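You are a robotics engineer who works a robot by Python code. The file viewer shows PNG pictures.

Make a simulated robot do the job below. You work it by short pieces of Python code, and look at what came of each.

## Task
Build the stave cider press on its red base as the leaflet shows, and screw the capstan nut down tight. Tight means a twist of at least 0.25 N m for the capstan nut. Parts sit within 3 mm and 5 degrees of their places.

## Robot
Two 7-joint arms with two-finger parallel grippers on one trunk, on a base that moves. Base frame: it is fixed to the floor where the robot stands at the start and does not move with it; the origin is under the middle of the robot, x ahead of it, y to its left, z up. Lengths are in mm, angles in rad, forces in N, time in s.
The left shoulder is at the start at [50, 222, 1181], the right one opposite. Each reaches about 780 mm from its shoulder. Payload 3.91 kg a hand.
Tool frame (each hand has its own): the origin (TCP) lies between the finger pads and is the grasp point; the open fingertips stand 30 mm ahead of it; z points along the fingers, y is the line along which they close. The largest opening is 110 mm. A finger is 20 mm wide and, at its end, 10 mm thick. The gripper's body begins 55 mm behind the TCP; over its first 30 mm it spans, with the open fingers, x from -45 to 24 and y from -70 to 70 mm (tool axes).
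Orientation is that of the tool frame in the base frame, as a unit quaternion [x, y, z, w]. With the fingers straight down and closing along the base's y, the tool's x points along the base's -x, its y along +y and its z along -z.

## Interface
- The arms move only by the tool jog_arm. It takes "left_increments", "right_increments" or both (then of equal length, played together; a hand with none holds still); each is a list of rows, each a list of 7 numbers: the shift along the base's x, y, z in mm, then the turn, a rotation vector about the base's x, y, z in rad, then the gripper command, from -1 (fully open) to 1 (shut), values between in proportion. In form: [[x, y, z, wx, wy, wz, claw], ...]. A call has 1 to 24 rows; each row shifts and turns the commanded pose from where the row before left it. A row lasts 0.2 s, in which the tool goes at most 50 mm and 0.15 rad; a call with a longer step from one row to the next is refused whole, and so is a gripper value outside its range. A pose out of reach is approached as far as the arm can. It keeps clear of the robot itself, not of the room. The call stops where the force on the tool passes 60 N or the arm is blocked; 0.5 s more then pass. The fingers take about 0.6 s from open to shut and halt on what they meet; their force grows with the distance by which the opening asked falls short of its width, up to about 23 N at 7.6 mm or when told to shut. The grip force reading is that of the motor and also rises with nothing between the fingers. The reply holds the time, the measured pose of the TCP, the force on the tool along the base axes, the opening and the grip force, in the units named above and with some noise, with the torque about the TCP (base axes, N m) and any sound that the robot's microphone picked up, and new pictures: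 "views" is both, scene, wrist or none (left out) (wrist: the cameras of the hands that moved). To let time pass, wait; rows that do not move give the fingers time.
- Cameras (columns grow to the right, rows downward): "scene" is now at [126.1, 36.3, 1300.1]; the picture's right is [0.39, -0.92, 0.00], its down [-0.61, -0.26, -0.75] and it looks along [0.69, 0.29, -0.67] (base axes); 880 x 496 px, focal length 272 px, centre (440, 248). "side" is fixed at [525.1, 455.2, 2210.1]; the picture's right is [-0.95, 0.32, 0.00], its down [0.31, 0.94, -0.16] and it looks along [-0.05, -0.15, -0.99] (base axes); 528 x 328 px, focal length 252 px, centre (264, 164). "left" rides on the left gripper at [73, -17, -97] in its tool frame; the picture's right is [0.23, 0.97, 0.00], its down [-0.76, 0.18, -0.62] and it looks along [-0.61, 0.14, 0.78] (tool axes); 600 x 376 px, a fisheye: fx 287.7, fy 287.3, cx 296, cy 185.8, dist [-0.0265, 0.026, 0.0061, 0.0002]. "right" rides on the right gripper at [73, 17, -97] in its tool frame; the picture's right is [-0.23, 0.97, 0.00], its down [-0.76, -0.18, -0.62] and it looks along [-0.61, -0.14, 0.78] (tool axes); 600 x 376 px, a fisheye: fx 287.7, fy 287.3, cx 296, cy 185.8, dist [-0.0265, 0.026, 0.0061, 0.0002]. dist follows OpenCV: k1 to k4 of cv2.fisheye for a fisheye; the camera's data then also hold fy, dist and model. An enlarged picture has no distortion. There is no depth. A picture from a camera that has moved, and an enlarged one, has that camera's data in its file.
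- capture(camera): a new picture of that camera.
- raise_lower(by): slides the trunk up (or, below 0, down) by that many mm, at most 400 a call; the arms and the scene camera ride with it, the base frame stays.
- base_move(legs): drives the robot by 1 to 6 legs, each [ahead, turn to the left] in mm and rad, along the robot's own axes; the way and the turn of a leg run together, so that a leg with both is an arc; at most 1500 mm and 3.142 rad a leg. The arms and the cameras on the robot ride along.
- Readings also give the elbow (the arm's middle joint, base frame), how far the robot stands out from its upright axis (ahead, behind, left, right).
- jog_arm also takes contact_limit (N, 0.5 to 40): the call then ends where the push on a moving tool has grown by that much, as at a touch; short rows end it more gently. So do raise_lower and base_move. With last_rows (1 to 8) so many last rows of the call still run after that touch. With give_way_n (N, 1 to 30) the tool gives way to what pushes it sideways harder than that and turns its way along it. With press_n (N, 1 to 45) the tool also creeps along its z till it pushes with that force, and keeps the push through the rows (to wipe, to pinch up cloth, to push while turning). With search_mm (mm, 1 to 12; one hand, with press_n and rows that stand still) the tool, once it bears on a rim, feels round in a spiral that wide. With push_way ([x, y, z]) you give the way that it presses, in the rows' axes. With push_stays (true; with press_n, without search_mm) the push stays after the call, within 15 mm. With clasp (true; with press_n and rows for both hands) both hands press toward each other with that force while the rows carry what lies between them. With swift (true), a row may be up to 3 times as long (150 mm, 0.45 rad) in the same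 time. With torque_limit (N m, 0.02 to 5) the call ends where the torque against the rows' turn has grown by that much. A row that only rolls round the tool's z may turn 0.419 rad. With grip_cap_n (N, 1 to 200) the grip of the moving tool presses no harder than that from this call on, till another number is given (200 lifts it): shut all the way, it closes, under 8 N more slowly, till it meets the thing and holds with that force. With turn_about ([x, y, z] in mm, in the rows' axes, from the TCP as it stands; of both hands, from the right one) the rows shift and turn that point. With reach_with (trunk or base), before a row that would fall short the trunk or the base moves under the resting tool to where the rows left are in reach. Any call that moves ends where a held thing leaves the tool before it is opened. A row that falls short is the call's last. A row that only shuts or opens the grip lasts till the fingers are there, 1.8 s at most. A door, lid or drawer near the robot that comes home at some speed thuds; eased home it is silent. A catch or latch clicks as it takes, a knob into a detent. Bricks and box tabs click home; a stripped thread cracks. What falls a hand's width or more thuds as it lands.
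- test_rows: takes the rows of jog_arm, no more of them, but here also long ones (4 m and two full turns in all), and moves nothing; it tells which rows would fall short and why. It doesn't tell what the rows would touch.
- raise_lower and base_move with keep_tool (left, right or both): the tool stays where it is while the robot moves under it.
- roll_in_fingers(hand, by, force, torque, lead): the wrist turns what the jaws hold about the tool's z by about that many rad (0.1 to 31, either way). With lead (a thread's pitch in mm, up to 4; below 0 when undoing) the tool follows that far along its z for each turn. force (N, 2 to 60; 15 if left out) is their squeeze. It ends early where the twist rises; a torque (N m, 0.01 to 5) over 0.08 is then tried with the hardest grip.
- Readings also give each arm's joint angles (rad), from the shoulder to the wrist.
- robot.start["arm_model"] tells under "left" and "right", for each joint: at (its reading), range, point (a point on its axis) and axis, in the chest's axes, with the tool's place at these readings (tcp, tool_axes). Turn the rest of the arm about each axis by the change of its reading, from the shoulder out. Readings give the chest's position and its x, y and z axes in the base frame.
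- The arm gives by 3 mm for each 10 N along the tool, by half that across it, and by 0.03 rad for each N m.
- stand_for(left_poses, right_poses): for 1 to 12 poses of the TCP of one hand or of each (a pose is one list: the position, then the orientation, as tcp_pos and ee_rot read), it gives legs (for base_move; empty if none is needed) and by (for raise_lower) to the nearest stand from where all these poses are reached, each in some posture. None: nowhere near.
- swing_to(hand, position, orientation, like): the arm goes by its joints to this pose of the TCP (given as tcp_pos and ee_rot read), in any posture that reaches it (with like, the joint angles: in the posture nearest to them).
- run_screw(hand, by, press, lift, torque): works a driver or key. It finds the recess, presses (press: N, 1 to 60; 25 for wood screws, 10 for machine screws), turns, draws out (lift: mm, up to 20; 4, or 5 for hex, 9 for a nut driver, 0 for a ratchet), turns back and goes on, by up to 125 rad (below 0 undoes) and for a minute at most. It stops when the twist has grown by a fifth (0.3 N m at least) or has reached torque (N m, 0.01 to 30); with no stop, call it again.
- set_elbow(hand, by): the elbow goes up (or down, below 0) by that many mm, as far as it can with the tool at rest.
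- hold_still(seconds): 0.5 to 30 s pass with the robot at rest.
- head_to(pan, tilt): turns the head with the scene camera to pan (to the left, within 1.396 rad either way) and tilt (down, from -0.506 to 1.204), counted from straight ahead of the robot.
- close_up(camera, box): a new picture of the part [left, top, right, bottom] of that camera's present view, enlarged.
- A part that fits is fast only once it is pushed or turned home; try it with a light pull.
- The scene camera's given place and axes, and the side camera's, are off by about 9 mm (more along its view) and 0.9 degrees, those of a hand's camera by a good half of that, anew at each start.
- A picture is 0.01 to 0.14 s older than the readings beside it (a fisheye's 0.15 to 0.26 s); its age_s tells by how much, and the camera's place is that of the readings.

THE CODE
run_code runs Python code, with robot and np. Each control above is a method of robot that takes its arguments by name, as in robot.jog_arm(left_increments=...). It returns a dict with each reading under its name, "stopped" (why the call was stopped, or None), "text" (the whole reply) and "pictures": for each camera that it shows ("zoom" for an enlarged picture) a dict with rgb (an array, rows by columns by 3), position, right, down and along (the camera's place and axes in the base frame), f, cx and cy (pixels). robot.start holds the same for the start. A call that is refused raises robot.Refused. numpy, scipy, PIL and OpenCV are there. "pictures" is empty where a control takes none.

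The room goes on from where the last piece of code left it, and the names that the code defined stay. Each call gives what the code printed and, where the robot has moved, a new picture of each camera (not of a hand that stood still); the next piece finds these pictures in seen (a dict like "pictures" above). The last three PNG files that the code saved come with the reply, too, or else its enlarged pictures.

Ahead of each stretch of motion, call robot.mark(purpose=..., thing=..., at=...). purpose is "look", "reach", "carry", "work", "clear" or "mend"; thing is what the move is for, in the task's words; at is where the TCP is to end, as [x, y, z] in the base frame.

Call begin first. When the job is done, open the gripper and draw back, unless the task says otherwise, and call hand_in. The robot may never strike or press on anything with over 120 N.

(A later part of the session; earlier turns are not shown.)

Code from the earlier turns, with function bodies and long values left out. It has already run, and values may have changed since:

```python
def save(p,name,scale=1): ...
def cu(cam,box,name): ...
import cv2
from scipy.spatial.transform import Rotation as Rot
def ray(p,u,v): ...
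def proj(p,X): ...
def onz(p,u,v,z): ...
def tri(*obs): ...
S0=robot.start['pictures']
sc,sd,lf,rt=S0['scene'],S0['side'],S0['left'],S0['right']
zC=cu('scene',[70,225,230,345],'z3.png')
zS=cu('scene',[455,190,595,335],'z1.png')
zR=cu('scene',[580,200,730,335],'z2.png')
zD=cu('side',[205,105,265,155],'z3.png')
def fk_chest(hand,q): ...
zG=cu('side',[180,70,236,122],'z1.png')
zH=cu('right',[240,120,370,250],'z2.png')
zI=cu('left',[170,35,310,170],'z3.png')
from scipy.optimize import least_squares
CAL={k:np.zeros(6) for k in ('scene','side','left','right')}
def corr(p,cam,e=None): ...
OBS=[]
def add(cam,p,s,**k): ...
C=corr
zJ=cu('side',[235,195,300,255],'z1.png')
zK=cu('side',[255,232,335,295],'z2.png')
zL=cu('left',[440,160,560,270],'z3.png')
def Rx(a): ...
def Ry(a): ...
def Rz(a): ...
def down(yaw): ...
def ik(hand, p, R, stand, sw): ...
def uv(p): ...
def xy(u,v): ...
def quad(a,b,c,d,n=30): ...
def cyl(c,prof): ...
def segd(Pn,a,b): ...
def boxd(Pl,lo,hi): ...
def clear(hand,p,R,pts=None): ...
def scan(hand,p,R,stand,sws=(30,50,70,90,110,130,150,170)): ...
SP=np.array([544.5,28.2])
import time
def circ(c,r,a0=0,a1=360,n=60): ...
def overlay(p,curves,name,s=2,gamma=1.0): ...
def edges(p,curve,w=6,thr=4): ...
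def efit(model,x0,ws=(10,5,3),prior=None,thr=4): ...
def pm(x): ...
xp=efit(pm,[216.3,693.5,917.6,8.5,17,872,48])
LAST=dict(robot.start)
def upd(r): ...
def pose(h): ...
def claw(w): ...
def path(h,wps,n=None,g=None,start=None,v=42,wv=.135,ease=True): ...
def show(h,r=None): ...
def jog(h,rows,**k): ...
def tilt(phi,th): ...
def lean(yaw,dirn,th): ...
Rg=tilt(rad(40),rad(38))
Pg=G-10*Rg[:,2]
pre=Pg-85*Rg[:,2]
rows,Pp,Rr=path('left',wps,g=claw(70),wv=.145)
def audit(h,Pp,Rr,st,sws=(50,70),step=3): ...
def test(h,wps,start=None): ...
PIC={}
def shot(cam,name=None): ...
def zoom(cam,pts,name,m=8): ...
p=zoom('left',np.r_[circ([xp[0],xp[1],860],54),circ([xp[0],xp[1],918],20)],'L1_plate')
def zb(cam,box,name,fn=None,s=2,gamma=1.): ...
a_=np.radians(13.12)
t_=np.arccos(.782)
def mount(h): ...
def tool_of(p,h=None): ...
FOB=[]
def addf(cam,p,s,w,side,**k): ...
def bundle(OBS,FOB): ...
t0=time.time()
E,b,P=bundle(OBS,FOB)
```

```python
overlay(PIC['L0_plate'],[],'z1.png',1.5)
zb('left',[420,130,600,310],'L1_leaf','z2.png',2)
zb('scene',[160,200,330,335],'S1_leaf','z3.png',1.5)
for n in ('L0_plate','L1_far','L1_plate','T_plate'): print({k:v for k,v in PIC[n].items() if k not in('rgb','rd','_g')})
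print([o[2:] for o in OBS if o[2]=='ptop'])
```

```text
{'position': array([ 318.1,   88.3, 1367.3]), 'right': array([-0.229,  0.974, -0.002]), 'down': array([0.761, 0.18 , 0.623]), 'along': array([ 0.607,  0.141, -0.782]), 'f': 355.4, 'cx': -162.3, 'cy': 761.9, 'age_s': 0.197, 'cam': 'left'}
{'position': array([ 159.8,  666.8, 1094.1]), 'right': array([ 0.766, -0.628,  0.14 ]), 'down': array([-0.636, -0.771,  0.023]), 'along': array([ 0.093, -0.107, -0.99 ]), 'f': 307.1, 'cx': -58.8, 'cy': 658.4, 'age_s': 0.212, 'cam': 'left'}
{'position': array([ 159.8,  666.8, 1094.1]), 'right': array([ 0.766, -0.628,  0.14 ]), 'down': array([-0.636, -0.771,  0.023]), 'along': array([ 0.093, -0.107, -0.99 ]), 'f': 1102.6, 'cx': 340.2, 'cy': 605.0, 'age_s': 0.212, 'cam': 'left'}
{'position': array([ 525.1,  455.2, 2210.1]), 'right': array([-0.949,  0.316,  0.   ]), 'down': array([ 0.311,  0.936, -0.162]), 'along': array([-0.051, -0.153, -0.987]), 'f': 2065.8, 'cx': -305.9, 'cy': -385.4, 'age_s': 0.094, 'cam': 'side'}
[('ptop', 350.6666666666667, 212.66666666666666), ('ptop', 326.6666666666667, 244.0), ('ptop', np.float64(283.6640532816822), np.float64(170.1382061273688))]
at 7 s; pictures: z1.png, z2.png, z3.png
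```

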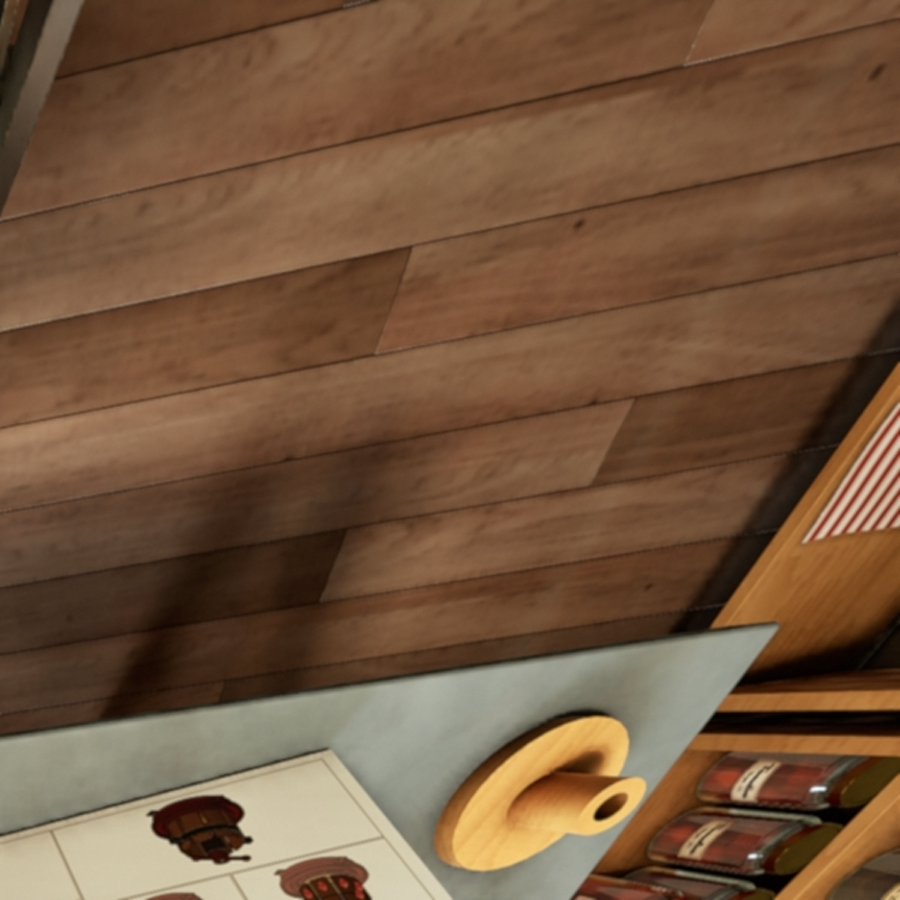

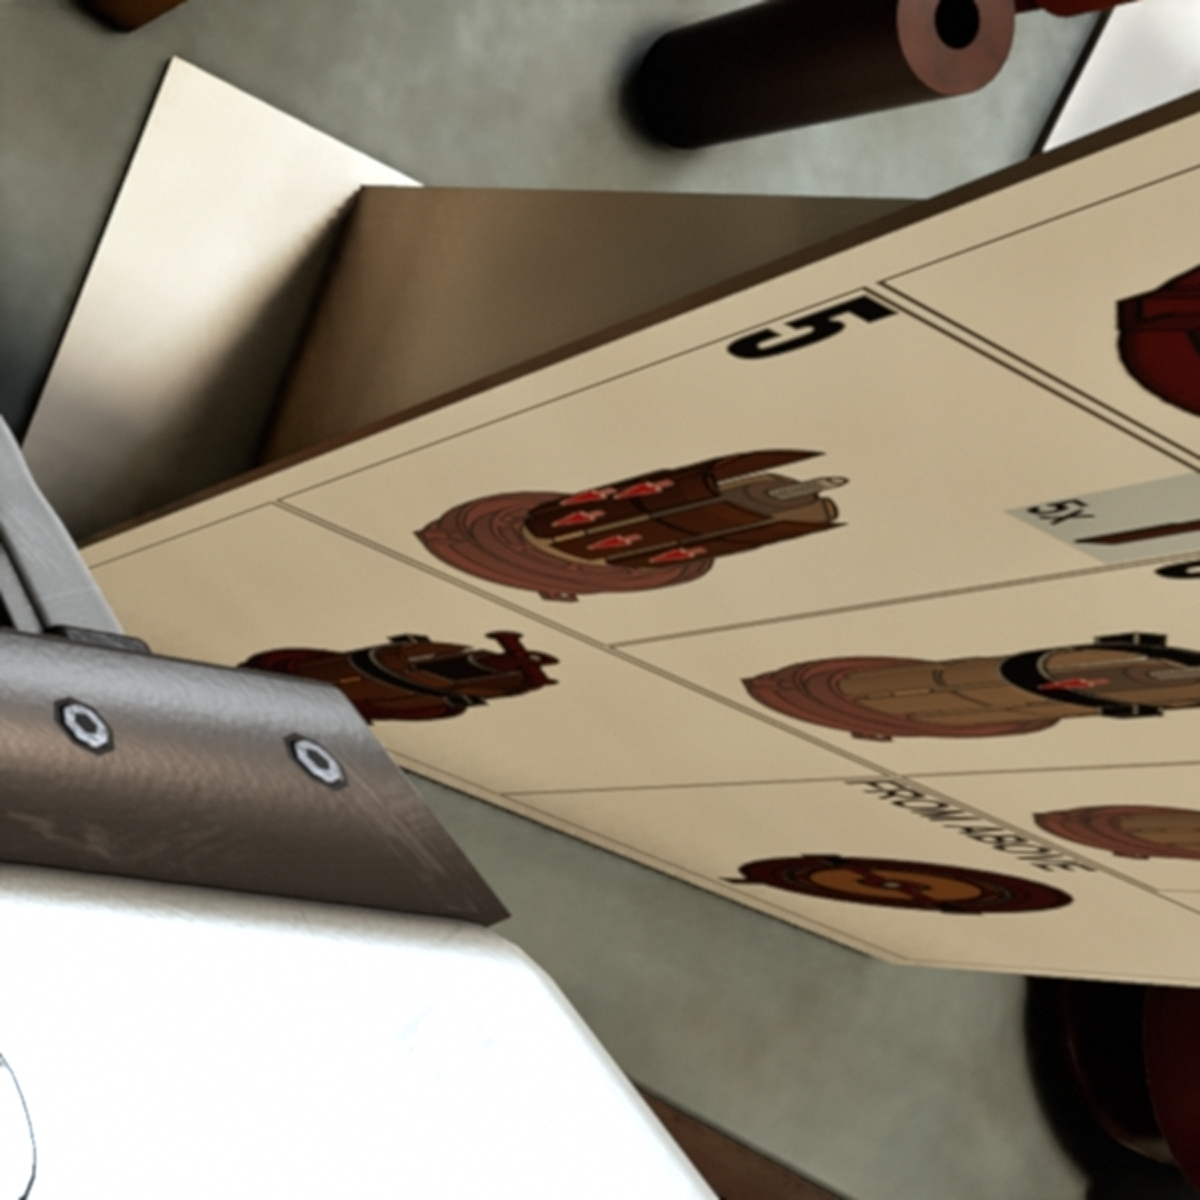

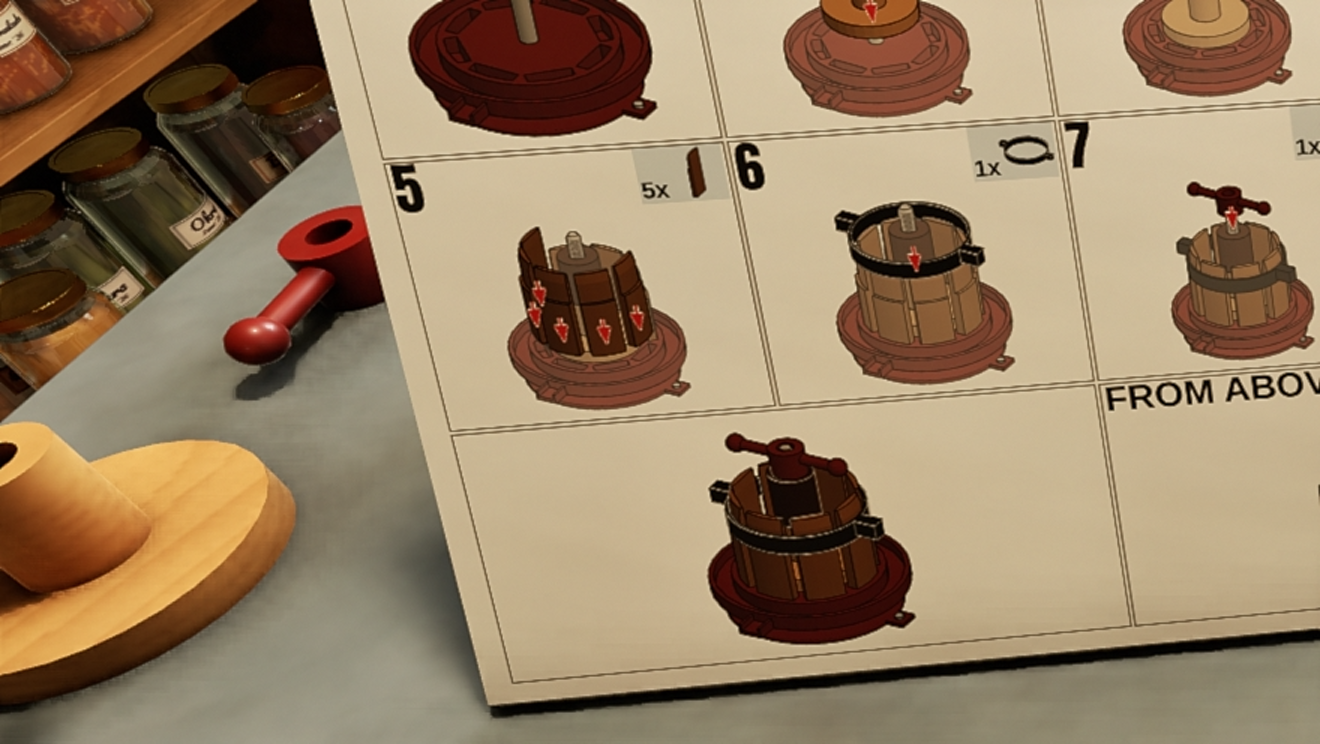

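```python
add('left',PIC['L0_plate'],1.5,ptop=(612,806),tNL=(778,624),l5b=(382,838),lbl=(324,760),lbm=(52,832),l56=(232,875))
add('left',PIC['L1_leaf'],2,l15=(873,286),l5b=(275,502),l56=(610,647),lbm=(510,794))
add('scene',PIC['S1_leaf'],1.5,l15=(384,161),l5b=(451,433),l56=(776,408),lbm=(1133,625),lbl=(512,683),nut=(331,231))
zM0=zb('side',[310,215,358,247],'T_pl2');add('side',zM0,2,tNL=(1036,428))
add('side',zG,2,tNR=(699,48))
OBS=[o for o in OBS if not(o[0]=='scene' and o[2]=='o6')]
for c in CAL: CAL[c]=np.r_[CAL[c][:6],0.]
def corr(p,cam=None,e=None):
    e=CAL[cam or p['cam']] if e is None else e
    M=np.array([p['right'],p['down'],p['along']],float).T
    U,_,Vt=np.linalg.svd(M);M=U@Vt
    M2=M@Rot.from_rotvec(e[3:6]).as_matrix()
    d=dict(p);d['position']=np.array(p['position'])+M@e[:3];d['right'],d['down'],d['along']=M2.T
    d['f']=p['f']*(1+e[6])
    if 'fy' in p: d['fy']=p['fy']*(1+e[6])
    return d
C=corr
def bundle(OBS,FOB,fs=.01,show_pts=True):
    names=sorted({o[2] for o in OBS if not(o[2][0]=='o' or o[2]=='top')})
    X0=[]
    for n in names:
        ob=[(C(o[1],o[0]),o[3],o[4]) for o in OBS if o[2]==n];X0.append(tri(*ob)[0] if len(ob)>1 else onz(*ob[0],850))
    cams=list(CAL)
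    def un(x):
        E={c:x[7*i:7*i+7] for i,c in enumerate(cams)};b=x[28:34];f=x[34:39];P=dict(zip(names,x[39:].reshape(-1,3)))
        for k in range(8):
            a=b[3]-(k+.5)*np.pi/4;P['o%d'%k]=np.array([b[0]+b[4]*np.cos(a),b[1]+b[4]*np.sin(a),b[2]])
        P['top']=np.array([b[0],b[1],b[5]])
        return E,b,f,P
    def res(x):
        E,b,f,P=un(x);r=[];cache={}
        def cp(p,c):
            if id(p) not in cache: cache[id(p)]=corr(p,c,E[c])
            return cache[id(p)]
        for c,p,n,u,v in OBS:
            sg=np.hypot(.9,(.8 if n[0]=='t' and n!='top' else .15)*p['f']/np.linalg.norm(P[n]-p['position']))
            r+=list((proj(cp(p,c),P[n])[0]-[u,v])/sg)
        for c,p,n,sd_,w,u,v in FOB:
            t,R=tool_of(p,c);X=dict(a=[f[0]+f[4],sd_*(w/2+f[1]),f[2]],b=[-f[0]+f[4],sd_*(w/2+f[1]),f[2]],j=[f[0]+f[4],sd_*(w/2+f[3]),f[2]])[n]
            r+=list((proj(cp(p,c),t+R@X)[0]-[u,v])/(.25*p['f']/140))
        for c in cams:
            s=1 if c in('scene','side') else .55
            r+=list(E[c][:3]/(np.array([4.5,4.5,7])*s))+list(E[c][3:6]/(.009*s))+[E[c][6]/fs]
        r+=[(f[0]-10)/1,(f[1]-.5)/1,(f[2]-30)/1,(f[3]-4)/3,f[4]/.5]
        zs=[P[n][2] for n in P if n[0]=='s' and len(n)==4];r+=list((np.array(zs)-np.mean(zs))/.5)
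        zs=[P[n][2] for n in ('tNL','tFL','tNR','rkFLb','rkNLb')];r+=list((np.array(zs)-np.mean(zs))/1.)
        return np.array(r)
    x0=np.r_[np.concatenate([CAL[c] for c in cams]),545,28,901,3.5,58,1050,10,.5,30,4,0,np.ravel(X0)]
    s=least_squares(res,x0,x_scale='jac',loss='soft_l1',f_scale=2,max_nfev=30);E,b,f,P=un(s.x)
    print('rms',np.sqrt(np.mean(s.fun**2)))
    sdv=np.sqrt(np.diag(np.linalg.inv(s.jac.T@s.jac)))
    for i,c in enumerate(cams): print(c,E[c][:3].round(1),(E[c][3:]*1000).round(1),'+-',sdv[7*i:7*i+3].round(1),(1000*sdv[7*i+3:7*i+7]).round(1))
    print('base',b,'+-',sdv[28:34],'finger',f)
    e=np.linalg.norm(s.fun[:2*(len(OBS)+len(FOB))].reshape(-1,2),axis=1)
    print('worst',[((OBS+FOB)[i][0],(OBS+FOB)[i][2],float(round(e[i],1))) for i in np.argsort(-e)[:6]])
    if show_pts: print({n:P[n].round(1).tolist() for n in P if n[0] not in 'so' or n in('s00L','s31R')})
    return E,b,P
E,b,P=bundle(OBS,FOB,1e-4)
E,b,P=bundle(OBS,FOB,.01)
```

```text
rms 1.2978591712634644
scene [4.7 5.4 8.2] [-11.6  14.3  17.8  -0. ] +- [1.3 1.5 1.5] [2.3 1.8 1.4 0.1]
side [  6.3  -0.7 -24.6] [-3.7 -4.4 -4.2 -0. ] +- [3.8 3.2 1.9] [2.3 2.8 1.8 0.1]
left [-6.8  2.6 -1.6] [ 3.2  2.4 -8.9  0. ] +- [0.3 0.7 1.5] [1.6 1.5 1.5 0.1]
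right [-7.2  3.1 14.7] [  6.3 -11.8  -2.8   0. ] +- [2.2 1.9 2.3] [3.  3.7 2.5 0.1]
base [ 558.251   20.647  879.363    3.501   60.239 1033.487] +- [1.437 0.731 2.144 0.003 0.225 1.931] finger [ 9.613  0.689 29.507  4.175 -0.28 ]
worst [('scene', 'lbm', 9.3), ('scene', 'l56', 7.6), ('side', 'ptop', 7.5), ('left', 'lbm', 7.5), ('scene', 'ptop', 4.8), ('left', 'ptop', 4.2)]
{'ball2': [411.4, 801.9, 855.2], 'blk': [569.6, 479.1, 898.6], 'bung': [707.0, 427.2, 874.0], 'cap': [684.9, 528.9, 854.4], 'foot': [401.0, 615.6, 841.8], 'l15': [315.5, 557.9, 1001.6], 'l56': [324.7, 449.1, 927.6], 'l5b': [276.4, 536.8, 925.7], 'lbl': [237.8, 523.9, 843.3], 'lbm': [333.9, 338.4, 853.2], 'lug1a': [595.0, 724.4, 859.1], 'lug1b': [581.3, 719.3, 859.5], 'lug2a': [527.6, 896.7, 856.0], 'nut': [360.0, 777.6, 865.1], 'ptop': [216.7, 701.6, 902.2], 'rkFL': [712.0, -119.0, 851.8], 'rkFLb': [712.8, -119.4, 831.7], 'rkNL': [528.0, -189.4, 850.9], 'rkNLb': [527.7, -190.3, 832.1], 'rkNR': [574.1, -307.6, 848.5], 's00L': [558.3, -192.8, 955.1], 's31R': [740.8, -230.1, 955.2], 'tFL': [602.6, 976.2, 831.1], 'tNL': [93.2, 777.7, 833.0], 'tNR': [526.6, -353.0, 832.0], 'wht': [506.7, 633.9, 884.8], 'top': [558.3, 20.6, 1033.5]}
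rms 1.2411910005728726
scene [ 5.7  4.4 14. ] [-13.2  11.8  17.7  -6.2] +- [1.3 1.5 2.9] [2.4 2.  1.4 4.3]
side [ 4.7 -2.5 -4. ] [ -5.8  -3.7  -6.4 -13. ] +- [3.7 3.3 6.6] [2.4 2.8 2.  5. ]
left [-7.1  2.5 -2.8] [ 3.2  4.4 -9.4  9. ] +- [0.3 0.7 1.6] [1.6 1.9 1.6 3.8]
right [-5.  3.  5.] [  6.2 -11.5  -3.8  21.8] +- [2.3 1.9 4.5] [3.  4.  2.6 7.9]
base [ 559.346   21.979  878.317    3.503   60.085 1032.07 ] +- [1.482 1.006 2.172 0.003 0.248 1.975] finger [ 9.619  0.704 29.587  4.204 -0.239]
worst [('scene', 'lbm', 9.1), ('scene', 'l56', 7.0), ('left', 'lbm', 6.7), ('side', 'ptop', 6.3), ('scene', 'ptop', 6.1), ('left', 'ptop', 4.1)]
{'ball2': [411.1, 801.6, 854.9], 'blk': [569.7, 479.4, 898.5], 'bung': [706.8, 427.8, 874.0], 'cap': [684.6, 529.4, 854.3], 'foot': [401.0, 615.7, 841.4], 'l15': [316.6, 557.3, 1001.5], 'l56': [325.4, 448.7, 927.2], 'l5b': [277.0, 536.6, 925.2], 'lbl': [238.6, 524.0, 843.0], 'lbm': [334.8, 338.7, 852.7], 'lug1a': [594.5, 724.4, 858.9], 'lug1b': [580.8, 719.3, 859.3], 'lug2a': [526.9, 896.4, 855.7], 'nut': [359.5, 777.2, 865.3], 'ptop': [217.0, 701.6, 901.4], 'rkFL': [713.4, -117.5, 850.1], 'rkFLb': [714.1, -117.9, 830.2], 'rkNL': [529.6, -187.6, 849.8], 'rkNLb': [529.4, -188.7, 830.8], 'rkNR': [575.9, -305.5, 847.2], 's00L': [559.9, -190.9, 953.5], 's31R': [741.9, -228.0, 953.6], 'tFL': [604.1, 976.8, 829.4], 'tNL': [92.9, 777.5, 831.9], 'tNR': [528.6, -351.4, 830.5], 'wht': [506.6, 634.0, 884.7], 'top': [559.3, 22.0, 1032.1]}
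at 7 s; pictures: 053_zoom.png
```

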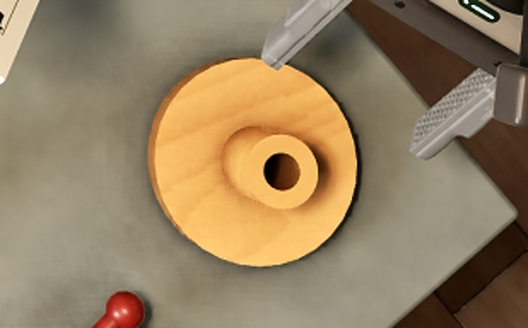

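```python
def remap_to(src,dst):
    H,W=dst['rgb'].shape[:2];u,v=np.meshgrid(np.arange(W)+.5,np.arange(H)+.5)
    d=np.array(dst['right'])*((u.ravel()-dst['cx'])/dst['f'])[:,None]+np.array(dst['down'])*((v.ravel()-dst['cy'])/dst['f'])[:,None]+np.array(dst['along'])
    q=proj(src,np.array(src['position'])+1000*d)-.5
    return cv2.remap(src['rgb'],q[:,0].reshape(H,W).astype('f4'),q[:,1].reshape(H,W).astype('f4'),cv2.INTER_CUBIC)
def cmpz(src,dst):
    a=cv2.cvtColor(remap_to(src,dst),cv2.COLOR_RGB2GRAY);b_=cv2.GaussianBlur(cv2.cvtColor(dst['rgb'],cv2.COLOR_RGB2GRAY),(0,0),2.5)
    m=a>0;b_=np.clip((b_-b_[m].mean())/b_[m].std()*a[m].std()+a[m].mean(),0,255).astype('uint8')
    pts=cv2.goodFeaturesToTrack(a,8,.05,90,mask=cv2.erode(m.astype('uint8'),np.ones((41,41))),blockSize=15)
    q,stt,_=cv2.calcOpticalFlowPyrLK(a,b_,pts,None,winSize=(41,41))
    return [(p[0].round().tolist(),(qq[0]-p[0]).astype(float).round(1).tolist()) for p,qq in zip(pts,q)]
fl=shot('left','L1');fs_=shot('scene','S1');fd=shot('side','T1')
for n in ('L1_far','L1_plate','L1_leaf'): print(n,cmpz(fl,PIC[n]))
for n in ('L0_plate','L0_base'): print(n,cmpz(lf,PIC[n]))
for n in ('S0_plate','S1_leaf','S0_rack'): print(n,cmpz(fs_,PIC[n]))
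for n in ('T_plate','T_rack'): print(n,cmpz(sd,PIC[n]))
print({k:v for k,v in fs_.items() if k!='rgb'})
for n in ('ptop','l5b','l56','lbm','tFL'):
    print(n,[tri(*[(corr(o[1],'left',e),o[3],o[4]) for o in OBS if o[2]==n and o[0]=='left']) for e in (np.zeros(7),np.r_[E['left'][:6],0])])
for o in OBS:
    if o[2] in ('ptop','l5b','l56','lbm','l15','lbl','nut','tNL'): print(o[0],o[2],round(o[1]['f']),(proj(corr(o[1],o[0],E[o[0]]),P[o[2]])[0]-o[3:]).round(1))
```

```text
L1_far [([152.0, 532.0], [0.1, 0.4]), ([387.0, 415.0], [0.3, -0.5]), ([266.0, 420.0], [-0.4, 0.2]), ([439.0, 509.0], [67.5, -28.9]), ([480.0, 383.0], [-2.4, 1.4]), ([106.0, 449.0], [0.7, -1.1]), ([233.0, 573.0], [-1.4, 0.5]), ([336.0, 563.0], [-1.0, 0.8])]
L1_plate [([70.0, 295.0], [1.5, 1.9]), ([124.0, 437.0], [1.1, -1.2]), ([65.0, 514.0], [-0.7, 2.7]), ([239.0, 219.0], [0.3, -4.9]), ([383.0, 248.0], [0.5, 2.5]), ([340.0, 165.0], [0.4, -0.9]), ([81.0, 193.0], [14.0, -27.7]), ([304.0, 369.0], [-35.7, 5.9])]
L1_leaf [([34.0, 354.0], [-0.2, -0.1]), ([274.0, 335.0], [-0.5, 0.2]), ([90.0, 32.0], [0.2, 0.8]), ([370.0, 172.0], [-0.9, 0.5]), ([211.0, 267.0], [-1.0, -0.0]), ([150.0, 371.0], [-0.3, -0.3]), ([9.0, 216.0], [0.5, 0.9]), ([416.0, 257.0], [-0.4, 0.1])]
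L0_plate [([162.0, 556.0], [0.1, 0.2]), ([399.0, 542.0], [-0.9, 0.5]), ([475.0, 484.0], [-2.5, 0.3]), ([35.0, 556.0], [0.1, 1.3])]
L0_base [([452.0, 399.0], [1.4, 0.1]), ([414.0, 314.0], [1.6, 1.4]), ([400.0, 473.0], [0.7, 1.0]), ([323.0, 260.0], [1.8, 1.0]), ([509.0, 311.0], [2.4, 2.7]), ([292.0, 442.0], [-1.4, 3.4]), ([247.0, 536.0], [0.3, 1.0]), ([295.0, 160.0], [0.5, 0.3])]
S0_plate [([162.0, 338.0], [-0.5, 1.4]), ([647.0, 50.0], [1.1, 1.6]), ([48.0, 338.0], [45.3, -42.8]), ([257.0, 255.0], [6.6, -6.7]), ([739.0, 71.0], [0.5, 0.6]), ([56.0, 121.0], [-77.3, 7.2]), ([172.0, 11.0], [0.2, 1.4]), ([861.0, 41.0], [0.3, 2.0])]
S1_leaf [([718.0, 86.0], [0.1, 0.0]), ([275.0, 137.0], [0.3, 0.1]), ([812.0, 133.0], [-0.2, -0.2]), ([747.0, 263.0], [0.2, 0.3]), ([503.0, 120.0], [0.1, 0.2]), ([860.0, 258.0], [-0.0, 0.6]), ([604.0, 407.0], [0.8, 0.1]), ([5.0, 300.0], [1.5, -0.3])]
S0_rack [([2.0, 13.0], [1.9, 1.2]), ([452.0, 246.0], [0.6, 1.4]), ([296.0, 50.0], [-1.3, 1.3]), ([549.0, 256.0], [-3.2, 1.8]), ([349.0, 387.0], [-1.9, 1.1]), ([462.0, 389.0], [-0.8, 0.7]), ([474.0, 53.0], [-4.5, 1.6]), ([11.0, 398.0], [-0.9, 0.3])]
T_plate [([11.0, 36.0], [-0.3, 0.0]), ([157.0, 281.0], [4.0, 0.4]), ([272.0, 175.0], [-0.6, -0.1]), ([466.0, 202.0], [-0.6, -0.0]), ([102.0, 5.0], [-0.7, -1.9]), ([8.0, 199.0], [-33.0, 7.3]), ([177.0, 159.0], [0.5, 4.5]), ([288.0, 84.0], [-1.1, 2.3])]
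T_rack [([170.0, 198.0], [0.9, -0.4]), ([367.0, 172.0], [2.9, -0.4]), ([274.0, 243.0], [-0.4, 1.3]), ([349.0, 28.0], [0.7, 0.7]), ([405.0, 322.0], [0.5, -0.7]), ([509.0, 306.0], [0.4, -0.9]), ([229.0, 78.0], [0.3, 1.4]), ([45.0, 235.0], [2.0, -0.8])]
{'position': array([ 126. ,   36.3, 1299.4]), 'right': array([ 0.389, -0.921,  0.   ]), 'down': array([-0.613, -0.259, -0.747]), 'along': array([ 0.688,  0.29 , -0.665]), 'f': 272.2, 'cx': 440.0, 'cy': 248.0, 'age_s': 0.079, 'cam': 'scene'}
ptop [(array([222.577, 697.751, 912.73 ]), [3.4, 3.4]), (array([216.703, 701.537, 906.32 ]), [1.5, 1.5])]
l5b [(array([279.568, 538.133, 930.867]), [1.9, 1.9]), (array([276.664, 536.971, 927.376]), [0.0, 0.0])]
l56 [(array([325.585, 452.16 , 931.902]), [0.8, 0.8]), (array([324.282, 449.56 , 929.464]), [1.2, 1.2])]
lbm [(array([335.381, 343.637, 859.325]), [1.2, 1.2]), (array([335.136, 339.253, 856.172]), [3.1, 3.1])]
tFL [(array([605.302, 967.61 , 837.372]), [5.2, 5.2]), (array([601.879, 977.154, 833.332]), [1.0, 1.0])]
left nut 307 [ 0.4 -2.5]
side nut 1312 [-0.2 -0.9]
left ptop 1103 [ 0.7 -3.6]
scene ptop 1125 [-0.8  5.6]
side ptop 2066 [-1.  -5.8]
left ptop 355 [-0.4 -3.7]
left tNL 355 [-1.  -2.2]
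left l5b 355 [ 1.3 -1.9]
left lbl 355 [-0.7 -0.2]
left lbm 355 [0.1 0.1]
left l56 355 [ 0.  -0.1]
left l15 416 [-0.2  0.2]
left l5b 416 [-0.2 -0.1]
left l56 416 [-1.3  1.3]
left lbm 416 [-4.8  3.8]
scene l15 1000 [ 0.  -0.6]
scene l5b 1000 [ 1.  -0.6]
scene l56 1000 [ 0.3 -6.5]
scene lbm 1000 [ 0.4 -8.5]
scene lbl 1000 [-0.3 -0.1]
scene nut 1000 [0.  2.3]
side tNL 2582 [-0.5  2.2]
at 7 s; pictures: none, as the robot has not moved
```

```python
cams=list(CAL)
def axes(p):
    M=np.array([p['right'],p['down'],p['along']],float).T;U,_,Vt=np.linalg.svd(M);return U@Vt
def bundle2(OBS,FOB,fs=1e-5,ks=1e-5,cs=1e-5,vs=(.01,1e-5),loose=1,pts=False,extra=None,vsig={}):
    names=sorted({o[2] for o in OBS if not(o[2][0]=='o' or o[2]=='top')});X0=[]
    for n in names:
        ob=[(C(o[1],o[0]),o[3],o[4]) for o in OBS if o[2]==n];X0.append(tri(*ob)[0] if len(ob)>1 else onz(*ob[0],850))
    alln=['o%d'%k for k in range(8)]+['top']+names;ix={n:i for i,n in enumerate(alln)}
    A=OBS+FOB;ci=np.array([cams.index(o[0]) for o in A]);M=np.array([axes(o[1]) for o in A]);O=np.array([o[1]['position'] for o in A])
    vk=[(o[0],)+tuple((np.array(o[1]['position'])/5).round()) if o[0] in('left','right') else (o[0],) for o in OBS];views=sorted(set(vk));vi=np.array([views.index(k) for k in vk])
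    d=np.array([M[i].T@ray(dict(o[1],right=M[i][:,0],down=M[i][:,1],along=M[i][:,2]),o[-2],o[-1])[1] for i,o in enumerate(A)]);xy_=d[:,:2]/d[:,2:];F=np.array([o[1]['f'] for o in A])
    pi=np.array([ix[o[2]] for o in OBS]);no=len(OBS);smm=np.array([.8 if o[2][0]=='t' and o[2]!='top' else .15 for o in OBS]+[.25]*len(FOB))
    TT=[tool_of(o[1],o[0]) for o in FOB];nv=len(views)
    def un(x):
        E=x[:40].reshape(4,10);b=x[40:46];f=x[46:51];V=x[51:51+6*nv].reshape(-1,6);a=b[3]-(np.arange(8)+.5)*np.pi/4
        return E,b,f,V,np.r_[np.c_[b[0]+b[4]*np.cos(a),b[1]+b[4]*np.sin(a),np.full(8,b[2])],[[b[0],b[1],b[5]]],x[51+6*nv:].reshape(-1,3)]
    si=[ix[n] for n in alln if n[0]=='s' and len(n)==4];ti=[ix[n] for n in ('tNL','tFL','tNR','rkFLb','rkNLb') if n in ix]
    def res(x):
        E,b,f,V,P=un(x)
        XF=[t+R@dict(a=[f[0]+f[4],o[3]*(o[4]/2+f[1]),f[2]],b=[-f[0]+f[4],o[3]*(o[4]/2+f[1]),f[2]],j=[f[0]+f[4],o[3]*(o[4]/2+f[3]),f[2]])[o[2]] for o,(t,R) in zip(FOB,TT)]
        X=np.r_[P[pi],np.reshape(XF,(-1,3))];c=np.einsum('nij,ni->nj',M,X-O)
        c[:no]=Rot.from_rotvec(-V[vi,3:]).apply(c[:no]-V[vi,:3])
        c=Rot.from_rotvec(-E[ci,3:6]).apply(c-E[ci,:3]);q=c[:,:2]/c[:,2:];rr=np.linalg.norm(q,axis=1)
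        fish=ci>=2;th=np.arctan(rr)
        r2=np.where(fish,np.tan(th*(1+E[ci,6]+E[ci,7]*th**2)),rr*(1+E[ci,6]+E[ci,7]*rr**2))
        q=q*(r2/rr)[:,None]+E[ci,8:10]
        sg=np.hypot(.9,smm*F/c[:,2])
        r=[((q-xy_)*(F/sg)[:,None]).ravel()]
        for i in range(4):
            s=(1 if i<2 else .55)*loose;r.append(E[i]/np.r_[np.array([4.5,4.5,7,.009,.009,.009])*s,fs,ks,cs,cs])
        r.append([(f[0]-10)/1,(f[1]-.5)/1,(f[2]-30)/1,(f[3]-4)/3,f[4]/.5]);r.append((V/np.repeat(vs,3)).ravel())
        r.append((P[si,2]-P[si,2].mean())/.5);r.append((P[ti,2]-P[ti,2].mean())/1.)
        if extra: r.append(extra(b,{n:P[ix[n]] for n in ix}))
        return np.concatenate(r)
    x0=np.r_[np.concatenate([np.r_[CAL[c],0,0,0] for c in cams]),550,25,890,3.5,59,1040,10,.5,30,4,0,np.zeros(6*nv),np.ravel(X0)]
    s=least_squares(res,x0,x_scale='jac',loss='soft_l1',f_scale=2,max_nfev=40);E,b,f,V,P=un(s.x)
    print('cost',round(s.cost,1),'table z',P[ti,2].mean().round(1),'ptop',P[ix['ptop']].round(1))
    sdv=np.sqrt(np.diag(np.linalg.pinv(s.jac.T@s.jac,rcond=1e-18,hermitian=True)))
    for i,c in enumerate(cams): print('  ',c,E[i,:3].round(1),(E[i,3:]*1000).round(1),'+-',sdv[10*i:10*i+3].round(1))
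    if vs[0]>.1: print('  V',{k:(V[i,:3].round(1).tolist(),(V[i,3:]*1000).round(1).tolist()) for i,k in enumerate(range(len(views)))})
    print('   base',b,'+-',sdv[40:43],'finger',f)
    e=np.linalg.norm(s.fun[:2*len(A)].reshape(-1,2),axis=1)
    print('   worst',[(A[i][0],A[i][2],float(round(e[i],1))) for i in np.argsort(-e)[:6]])
    P={n:P[ix[n]] for n in ix}
    if pts: print({n:P[n].round(1).tolist() for n in P if n[0] not in 'so' or n in('s00L','s31R')})
    return {c:E[i,:7].copy() for i,c in enumerate(cams)},b,P
for k in (dict(),dict(loose=10),dict(fs=.02),dict(fs=.02,ks=.02),dict(cs=.02),dict(vs=(10,.02))):
    print(k);_=bundle2(OBS,FOB,**k)
```

```text
{}
cost 169.4 table z 832.0 ptop [216.8 701.6 902. ]
   scene [4.8 5.3 8.6] [-11.5  14.   17.6  -0.   -0.   -0.   -0. ] +- [1.3 1.5 1.6]
   side [  6.5  -0.6 -24. ] [-3.7 -4.6 -4.6 -0.   0.  -0.  -0. ] +- [3.8 3.2 2. ]
   left [-6.8  2.4 -1.4] [ 2.6  2.6 -8.7  0.  -0.  -0.  -0. ] +- [0.3 0.8 1.5]
   right [-7.   3.1 15.1] [  6.2 -11.6  -3.    0.    0.    0.    0. ] +- [2.2 1.9 2.3]
   base [ 558.384   20.816  879.362    3.502   60.22  1033.377] +- [1.459 0.768 2.202] finger [ 9.648  0.631 29.52   4.105 -0.26 ]
   worst [('scene', 'lbm', 9.4), ('scene', 'l56', 7.4), ('left', 'lbm', 7.0), ('side', 'ptop', 7.0), ('scene', 'ptop', 4.6), ('left', 'ptop', 4.3)]
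{'loose': 10}
cost 138.4 table z 828.9 ptop [216.8 701.7 900.2]
   scene [6.9 4.6 9.5] [-13.4  12.5  17.1  -0.   -0.   -0.   -0. ] +- [1.5 1.8 1.9]
   side [ 10.5  -1.2 -25.4] [-4.4 -8.8 -7.3  0.   0.  -0.  -0. ] +- [6.  4.9 2.1]
   left [-6.7  2.6 -1.3] [  1.3   1.5 -11.4   0.   -0.    0.   -0. ] +- [0.3 0.9 1.8]
   right [-9.9  8.8 17.7] [13.1 -8.5 -4.4 -0.  -0.   0.   0. ] +- [2.7 3.  2.7]
   base [ 561.064   19.91   876.982    3.503   60.533 1031.597] +- [1.641 0.808 2.493] finger [ 9.614  0.611 29.248  4.086 -0.595]
   worst [('scene', 'lbm', 9.6), ('scene', 'l56', 7.3), ('left', 'lbm', 7.0), ('side', 'ptop', 6.2), ('scene', 'ptop', 6.1), ('left', 'ptop', 4.2)]
{'fs': 0.02}
cost 160.4 table z 830.0 ptop [217.3 701.8 900.7]
   scene [ 5.2  4.9 13.9] [-13.4  13.4  18.   -7.3  -0.   -0.   -0. ] +- [1.5 1.5 3.1]
   side [ 6.3 -2.2 -1.9] [ -5.4  -4.9  -5.2 -15.4   0.   -0.   -0. ] +- [3.9 3.4 6.6]
   left [-7.   2.3 -1.5] [ 3.   3.4 -9.2  2.3 -0.   0.  -0. ] +- [0.4 0.8 1.7]
   right [-5.3  2.5  2.2] [  5.7 -13.2  -3.2  24.8  -0.    0.    0. ] +- [2.5 1.9 3.9]
   base [ 559.176   21.1    877.809    3.502   60.254 1031.919] +- [1.486 1.152 2.283] finger [ 9.634  0.611 29.648  4.089 -0.275]
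   worst [('scene', 'lbm', 9.2), ('scene', 'l56', 7.1), ('left', 'lbm', 7.0), ('side', 'ptop', 6.4), ('scene', 'ptop', 5.6), ('left', 'ptop', 4.3)]
{'fs': 0.02, 'ks': 0.02}
cost 149.1 table z 833.9 ptop [215.8 701.  904.4]
   scene [ 7.6  4.1 19.5] [-11.2  10.1  15.4 -11.5  -8.3  -0.   -0. ] +- [1.7 1.5 3.3]
   side [ 5.8 -2.8 -1.5] [ -5.6  -4.   -8.6 -17.6   8.7  -0.   -0. ] +- [3.9 3.4 6.6]
   left [-6.9  1.7 -2.4] [ -0.2   3.   -9.8  10.  -10.3  -0.   -0. ] +- [0.4 0.8 1.7]
   right [-4.2  3.9  1.9] [  4.8 -11.4  -3.8  24.2  -0.2   0.    0. ] +- [2.4 2.1 3.8]
   base [ 559.221   22.226  881.383    3.504   59.812 1033.554] +- [1.558 1.228 2.374] finger [ 9.654  0.562 29.814  4.041 -0.201]
   worst [('scene', 'lbm', 7.7), ('scene', 'l56', 5.7), ('side', 'ptop', 5.7), ('left', 'lbm', 5.4), ('left', 'ptop', 4.0), ('left', 'nut', 3.7)]
{'cs': 0.02}
cost 136.8 table z 837.8 ptop [215.9 701.  905.7]
   scene [2.5 2.6 6.8] [-2.8 12.9 11.2 -0.  -0.  -2.2 -5.3] +- [1.9 1.7 1.7]
   side [  2.5  -0.6 -26.4] [ -7.5 -25.5 -11.7  -0.    0.  -24.1   3.2] +- [3.7 3.5 2.7]
   left [-7.5 -0.5 -1.6] [ 17.1   0.9 -13.5   0.    0.   -7.8 -29.6] +- [0.5 0.9 1.5]
   right [-2.4  6.6 11.7] [ 2.2 -0.4 -4.6  0.   0.  13.3  0.3] +- [2.2 2.8 2.6]
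   base [ 560.219   23.452  885.021    3.508   60.412 1037.678] +- [1.536 1.331 2.354] finger [ 9.797  0.928 30.176  4.416  0.2  ]
   worst [('left', 'lbm', 6.0), ('scene', 'lbm', 6.0), ('scene', 'l56', 4.8), ('left', 'ptop', 3.4), ('left', 'tFL', 2.6), ('left', 'lbl', 2.6)]
{'vs': (10, 0.02)}
cost 48.2 table z 841.5 ptop [214.1 700.  908.8]
   scene [-0.1  0.8  3. ] [-1.5  1.9  2.5 -0.  -0.  -0.  -0. ] +- [4.2 4.2 6.2]
   side [ 1.3 -0.3 -2.6] [-0.7 -0.1 -1.2 -0.  -0.  -0.  -0. ] +- [4.3 4.2 6.7]
   left [-5.8  1.4 -1.7] [  0.1  -2.9 -14.2   0.   -0.    0.   -0. ] +- [0.8 0.9 1.6]
   right [-0.1  0.2  1.5] [ 0.7 -0.3 -0.2  0.  -0.   0.   0. ] +- [2.4 2.4 3.8]
  V {0: ([4.3, 3.4, -7.7], [-0.2, -26.1, 16.8]), 1: ([6.1, -1.9, -1.3], [1.9, 7.2, -1.7]), 2: ([-1.2, 2.8, 11.8], [12.0, -4.4, -3.1]), 3: ([-0.6, 4.0, 6.1], [-7.8, 9.5, 12.7]), 4: ([6.7, -1.7, -5.4], [-3.4, -0.3, -5.8])}
   base [ 550.524   28.235  887.577    3.507   59.193 1038.684] +- [6.238 5.839 7.867] finger [ 9.682  0.772 30.147  4.238  0.075]
   worst [('scene', 'o2', 1.8), ('left', 'l5b', 1.7), ('scene', 'o1', 1.6), ('side', 's00L', 1.6), ('right', 'rkNLb', 1.6), ('left', 'ptop', 1.5)]
at 7 s; pictures: none, as the robot has not moved
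```

```python
r=upd(robot.hold_still(seconds=.5));show('left',r)
def gray(p): return cv2.cvtColor(p['rgb'],cv2.COLOR_RGB2GRAY)
def track(p0,p1,u,v,hw=14,sr=70):
    a,b_=p0['rgb'],p1['rgb'];t=cv2.getRectSubPix(a,(2*hw+1,2*hw+1),(u-.5,v-.5));w=cv2.getRectSubPix(b_,(2*(hw+sr)+1,)*2,(u-.5,v-.5))
    m=cv2.matchTemplate(w,t,cv2.TM_CCOEFF_NORMED);j,i=np.unravel_index(m[1:-1,1:-1].argmax(),m[1:-1,1:-1].shape);i+=1;j+=1
    sub=lambda a,b,c:.5*(a-c)/(a-2*b+c)
    return u+i-sr+sub(*m[j,i-1:i+2]),v+j-sr+sub(*m[j-1:j+2,i]),m[j,i]
old={n:PIC[n] for n in ('L1_far','L1_leaf','L1_plate')}
zb('left',[415,0,600,135],'L1_far');zb('left',[420,130,600,310],'L1_leaf');zoom('left',np.r_[circ([xp[0],xp[1],860],54),circ([xp[0],xp[1],918],20)],'L1_plate')
for i,o in enumerate(OBS):
    for n in old:
        if o[1] is old[n]:
            u,v,c=track(old[n],PIC[n],o[3],o[4],hw=65 if n=='L1_plate' else 16,sr=45);print(n,o[2],round(u-o[3],1),round(v-o[4],1),round(float(c),2));OBS[i]=(o[0],PIC[n],o[2],u,v)
for k in (dict(vs=(10,.02)),dict(fs=.02),dict(pts=True)):
    print(k);E,b,P=bundle2(OBS,FOB,**k)
```

```text
left t 7.2 stop None p [171.4 655.  973.6] z [ 0.468  0.401 -0.788] yaw -2.4384 F [0.2, 0.6, 0.3] T [0.03, 0.03, 0.06] w 70.1 gf 0.1
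    q [2.238, 2.538, -1.796, 1.944, -2.087, 1.258, 0.089] elbow [-132.2, 407.4, 1032.7] chest [-0.7, 0.3, 1181.3]
     {'left_mean force': [0.17, -0.05, -0.06], 'right_mean force': [-0.21, -0.1, 0.15]}
L1_far blk 3.6 13.8 0.99
L1_far bung 1.8 15.6 0.98
L1_far cap 4.4 14.1 0.99
L1_far wht 7.7 9.7 0.99
L1_far nut 9.4 2.7 0.99
L1_far ball2 10.0 3.5 0.99
L1_far lug2a 13.6 5.3 0.99
L1_far lug1a 9.6 9.9 0.99
L1_far lug1b 9.3 9.2 1.0
L1_far foot 4.8 6.6 0.99
L1_far tFL 14.5 6.0 0.96
L1_plate ptop 17.4 0.6 1.0
L1_leaf l15 15.2 18.3 0.98
L1_leaf l5b 6.3 11.3 0.99
L1_leaf l56 3.7 15.1 0.98
L1_leaf lbm -1.7 12.9 0.99
{'vs': (10, 0.02)}
cost 47.3 table z 843.8 ptop [216.3 698.3 911.1]
   scene [-0.2  0.6  2.8] [-1.5  2.3  2.8 -0.  -0.  -0.  -0. ] +- [4.2 4.2 6.2]
   side [ 1.1 -0.6 -2.1] [-0.7  0.  -0.6 -0.  -0.  -0.  -0. ] +- [4.3 4.3 6.7]
   left [-5.8  1.4 -1.7] [ -0.   -2.7 -14.3   0.   -0.    0.   -0. ] +- [0.8 0.9 1.6]
   right [-0.1  0.2  1.4] [ 0.7 -0.4 -0.   0.  -0.   0.   0. ] +- [2.4 2.4 3.8]
  V {0: ([3.0, 2.0, -6.1], [-0.3, -15.5, -0.5]), 1: ([5.7, -1.5, -2.3], [2.0, 5.0, 1.1]), 2: ([-1.1, 2.7, 10.8], [12.0, -6.2, -0.5]), 3: ([-0.8, 3.1, 5.8], [-7.7, 11.6, 14.8]), 4: ([5.7, -3.2, -4.3], [-3.6, 0.2, -3.0])}
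   base [ 549.505   27.181  889.809    3.504   59.035 1040.518] +- [6.179 5.797 7.738] finger [ 9.681  0.774 30.155  4.241  0.075]
   worst [('scene', 'o2', 1.8), ('left', 'l5b', 1.7), ('scene', 'o1', 1.7), ('side', 's00L', 1.6), ('left', 'ptop', 1.6), ('right', 'rkNLb', 1.6)]
{'fs': 0.02}
cost 64.5 table z 840.3 ptop [218.6 699.2 905.4]
   scene [4.8 5.1 9.9] [-7.9 14.4 15.9 -2.5 -0.  -0.  -0. ] +- [1.4 1.4 2.8]
   side [ 2.3 -3.9 -2.3] [-3.4 -0.5 -3.  -8.9  0.  -0.   0. ] +- [3.2 3.4 6.6]
   left [-6.7  1.6 -1.9] [  1.8   3.1 -12.4   0.1  -0.    0.   -0. ] +- [0.4 0.7 1.6]
   right [-5.1  2.2  1.9] [ 4.6 -9.7 -1.6 20.2 -0.   0.   0. ] +- [2.3 1.8 3.8]
   base [ 554.867   21.499  886.375    3.504   59.454 1038.054] +- [1.301 0.982 2.012] finger [ 9.687  0.855 30.164  4.334  0.167]
   worst [('scene', 'lbm', 2.5), ('side', 's00L', 1.9), ('scene', 'o2', 1.9), ('left', 'lbm', 1.9), ('left', 'l5b', 1.8), ('scene', 'o5', 1.8)]
{'pts': True}
cost 69.1 table z 841.2 ptop [218.4 699.1 906.1]
   scene [4.2 5.2 7.9] [-7.3 14.9 15.9 -0.  -0.  -0.  -0. ] +- [1.2 1.4 1.5]
   side [  2.8  -2.9 -14.3] [-2.5 -0.6 -2.7 -0.   0.  -0.   0. ] +- [3.2 3.2 1.7]
   left [-6.7  1.7 -2.3] [  2.    3.2 -12.    0.   -0.    0.   -0. ] +- [0.3 0.7 1.5]
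   right [-5.3  2.5 12.9] [ 5.1 -9.8 -1.4  0.   0.   0.   0. ] +- [2.  1.8 2.2]
   base [ 554.32    21.575  887.187    3.503   59.409 1038.817] +- [1.271 0.616 1.981] finger [ 9.708  0.933 30.051  4.416  0.195]
   worst [('scene', 'lbm', 2.4), ('left', 'l5b', 2.0), ('side', 's00L', 1.9), ('left', 'lbm', 1.9), ('scene', 'o5', 1.8), ('scene', 'o2', 1.8)]
{'top': [554.3, 21.6, 1038.8], 'ball2': [410.4, 793.9, 863.1], 'blk': [565.9, 472.6, 900.2], 'bung': [701.7, 419.9, 874.8], 'cap': [680.1, 521.2, 856.4], 'foot': [399.7, 610.3, 845.2], 'l15': [314.4, 554.2, 1004.8], 'l56': [322.4, 445.4, 929.9], 'l5b': [275.8, 533.6, 928.8], 'lbl': [237.5, 516.3, 851.4], 'lbm': [331.9, 335.9, 855.2], 'lug1a': [591.7, 715.5, 864.2], 'lug1b': [578.2, 710.9, 864.6], 'lug2a': [525.7, 885.8, 863.8], 'nut': [359.4, 770.5, 872.0], 'ptop': [218.4, 699.1, 906.1], 'rkFL': [705.1, -115.9, 861.4], 'rkFLb': [706.1, -116.4, 841.3], 'rkNL': [523.7, -185.3, 860.1], 'rkNLb': [523.4, -186.1, 841.5], 'rkNR': [569.2, -301.7, 857.7], 's00L': [553.7, -188.9, 962.3], 's31R': [733.9, -225.7, 962.7], 'tFL': [596.2, 960.5, 841.4], 'tNL': [95.3, 769.0, 840.7], 'tNR': [521.9, -346.8, 841.2], 'wht': [504.3, 627.2, 888.7]}
at 7 s; pictures: scene, side, 058_zoom.png, 059_zoom.png, 061_zoom.png
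```

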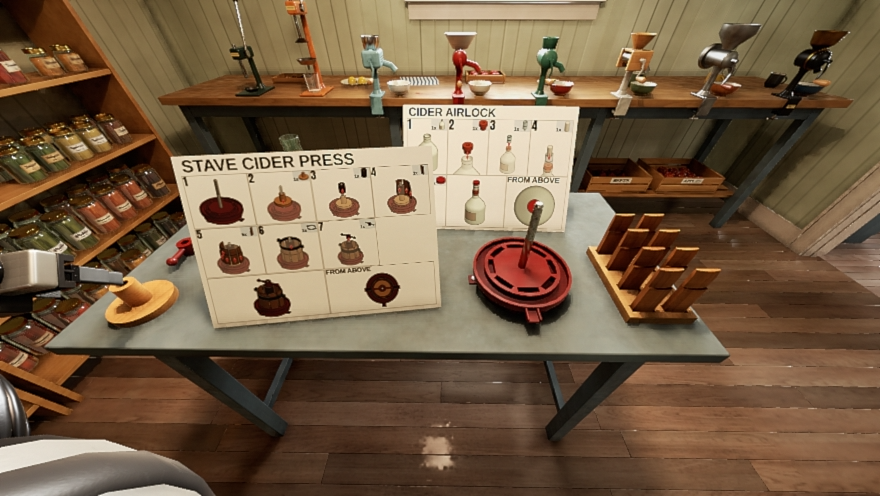

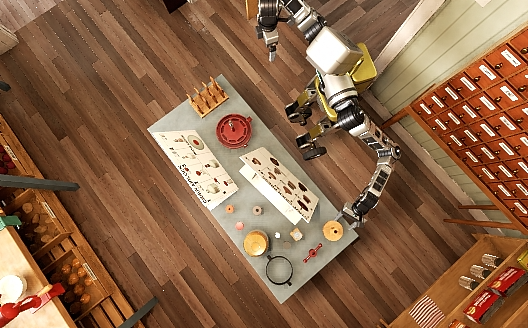

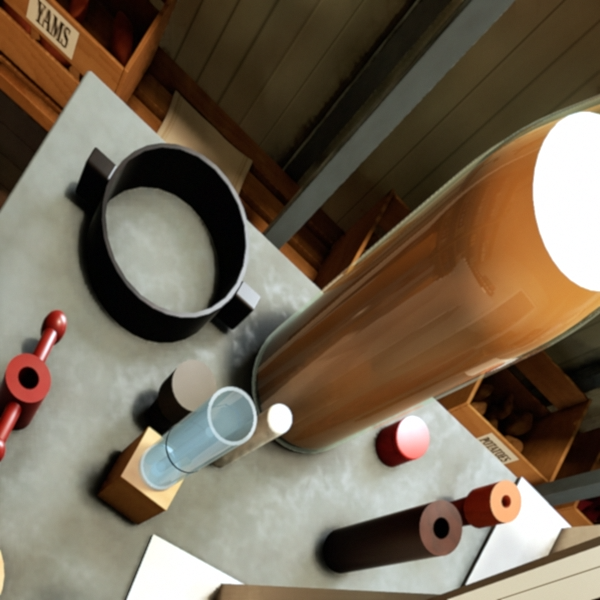

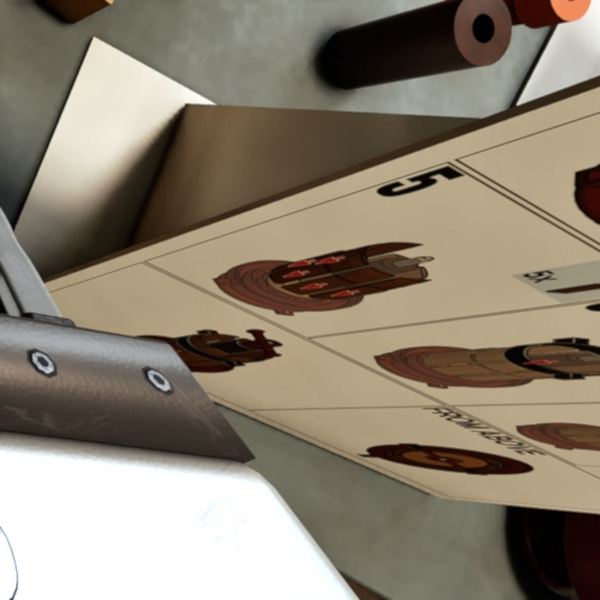

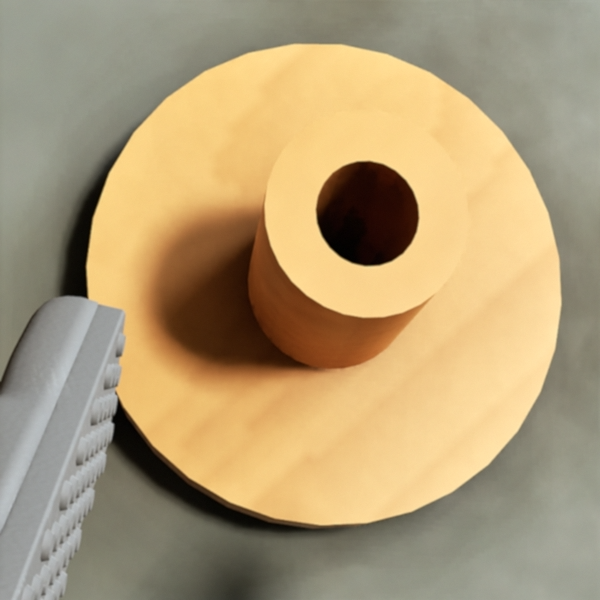

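```python
CAL.update(E);SP=b[:2].copy()
MO={'left':[],'right':[]}
def pose(h):
    f=shot(h);return tool_of(f,h)
def settle(t=.5):
    r=upd(robot.hold_still(seconds=t))
    for h in MO:
        p,R=pose(h);MO[h].append(np.r_[R.T@(np.array(r[h+'_tcp_pos'])-p),Rot.from_matrix(R.T@Rot.from_quat(r[h+'_ee_rot']).as_matrix()).as_rotvec()*1000])
    print('  mean F',r.get('left_mean force'),r.get('right_mean force'));return r
G=P['ptop']-[0,0,17];Pg=G-10*Rg[:,2]
robot.mark(purpose='reach',thing='press plate',at=Pg.round(1).tolist())
rows,_,_=path('left',[(Pg,Rg)],n=5);jog('left',rows);settle()
print(Pg,pose('left')[0],Rot.from_matrix(Rg@pose('left')[1].T).as_rotvec())
pt=P['ptop']
p=zoom('left',np.r_[circ([pt[0],pt[1],850],55),circ(pt,20)],'L2_plate')
A=[C(PIC[n]) for n in ('L1_plate','L2_plate')]
def pm(x): return [(p,c) for p in A for c in (circ(x[:3],x[3]),circ([x[0],x[1],x[4]],x[5],-50,100))]
xq=efit(pm,[*pt,9,857,52],ws=(20,8,3))
overlay(A[1],[c for _,c in pm(xq)[:2]]+[circ(xq[:3],18)],'z1.png',1.5)
print(MO)
```

```text
left t 8.6 stop None p [213.512 695.707 895.307] z [ 0.473  0.389 -0.791] yaw -2.4471 F [-0.7, 0.4, 0.5] T [0.03, 0.01, -0.01] w 70.1 gf 0.0
    q [2.171, 2.349, -2.087, 1.646, -2.061, 0.888, 0.136] elbow [-107.7, 445.1, 1061.2] chest [-0.6, 0.4, 1181.6]
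     {"left joints allow a turn about the tool's z of": [4.712, -3.142]}
  mean F [0.06, 0.51, -0.17] [-0.41, 0.02, 0.05]
[213.664 695.139 896.976] [213.395 695.504 895.805] [0.006 0.    0.003]
  fit n 233 med 0.5 x [219.06  699.519 903.322   9.128 855.795  52.162]
{'left': [array([-0.305, -0.25 , -0.105,  1.075,  0.333,  1.548])], 'right': [array([-0.74 ,  0.678, -0.358,  2.076,  0.587,  2.2  ])]}
at 9 s; pictures: scene, left, side, z1.png
```

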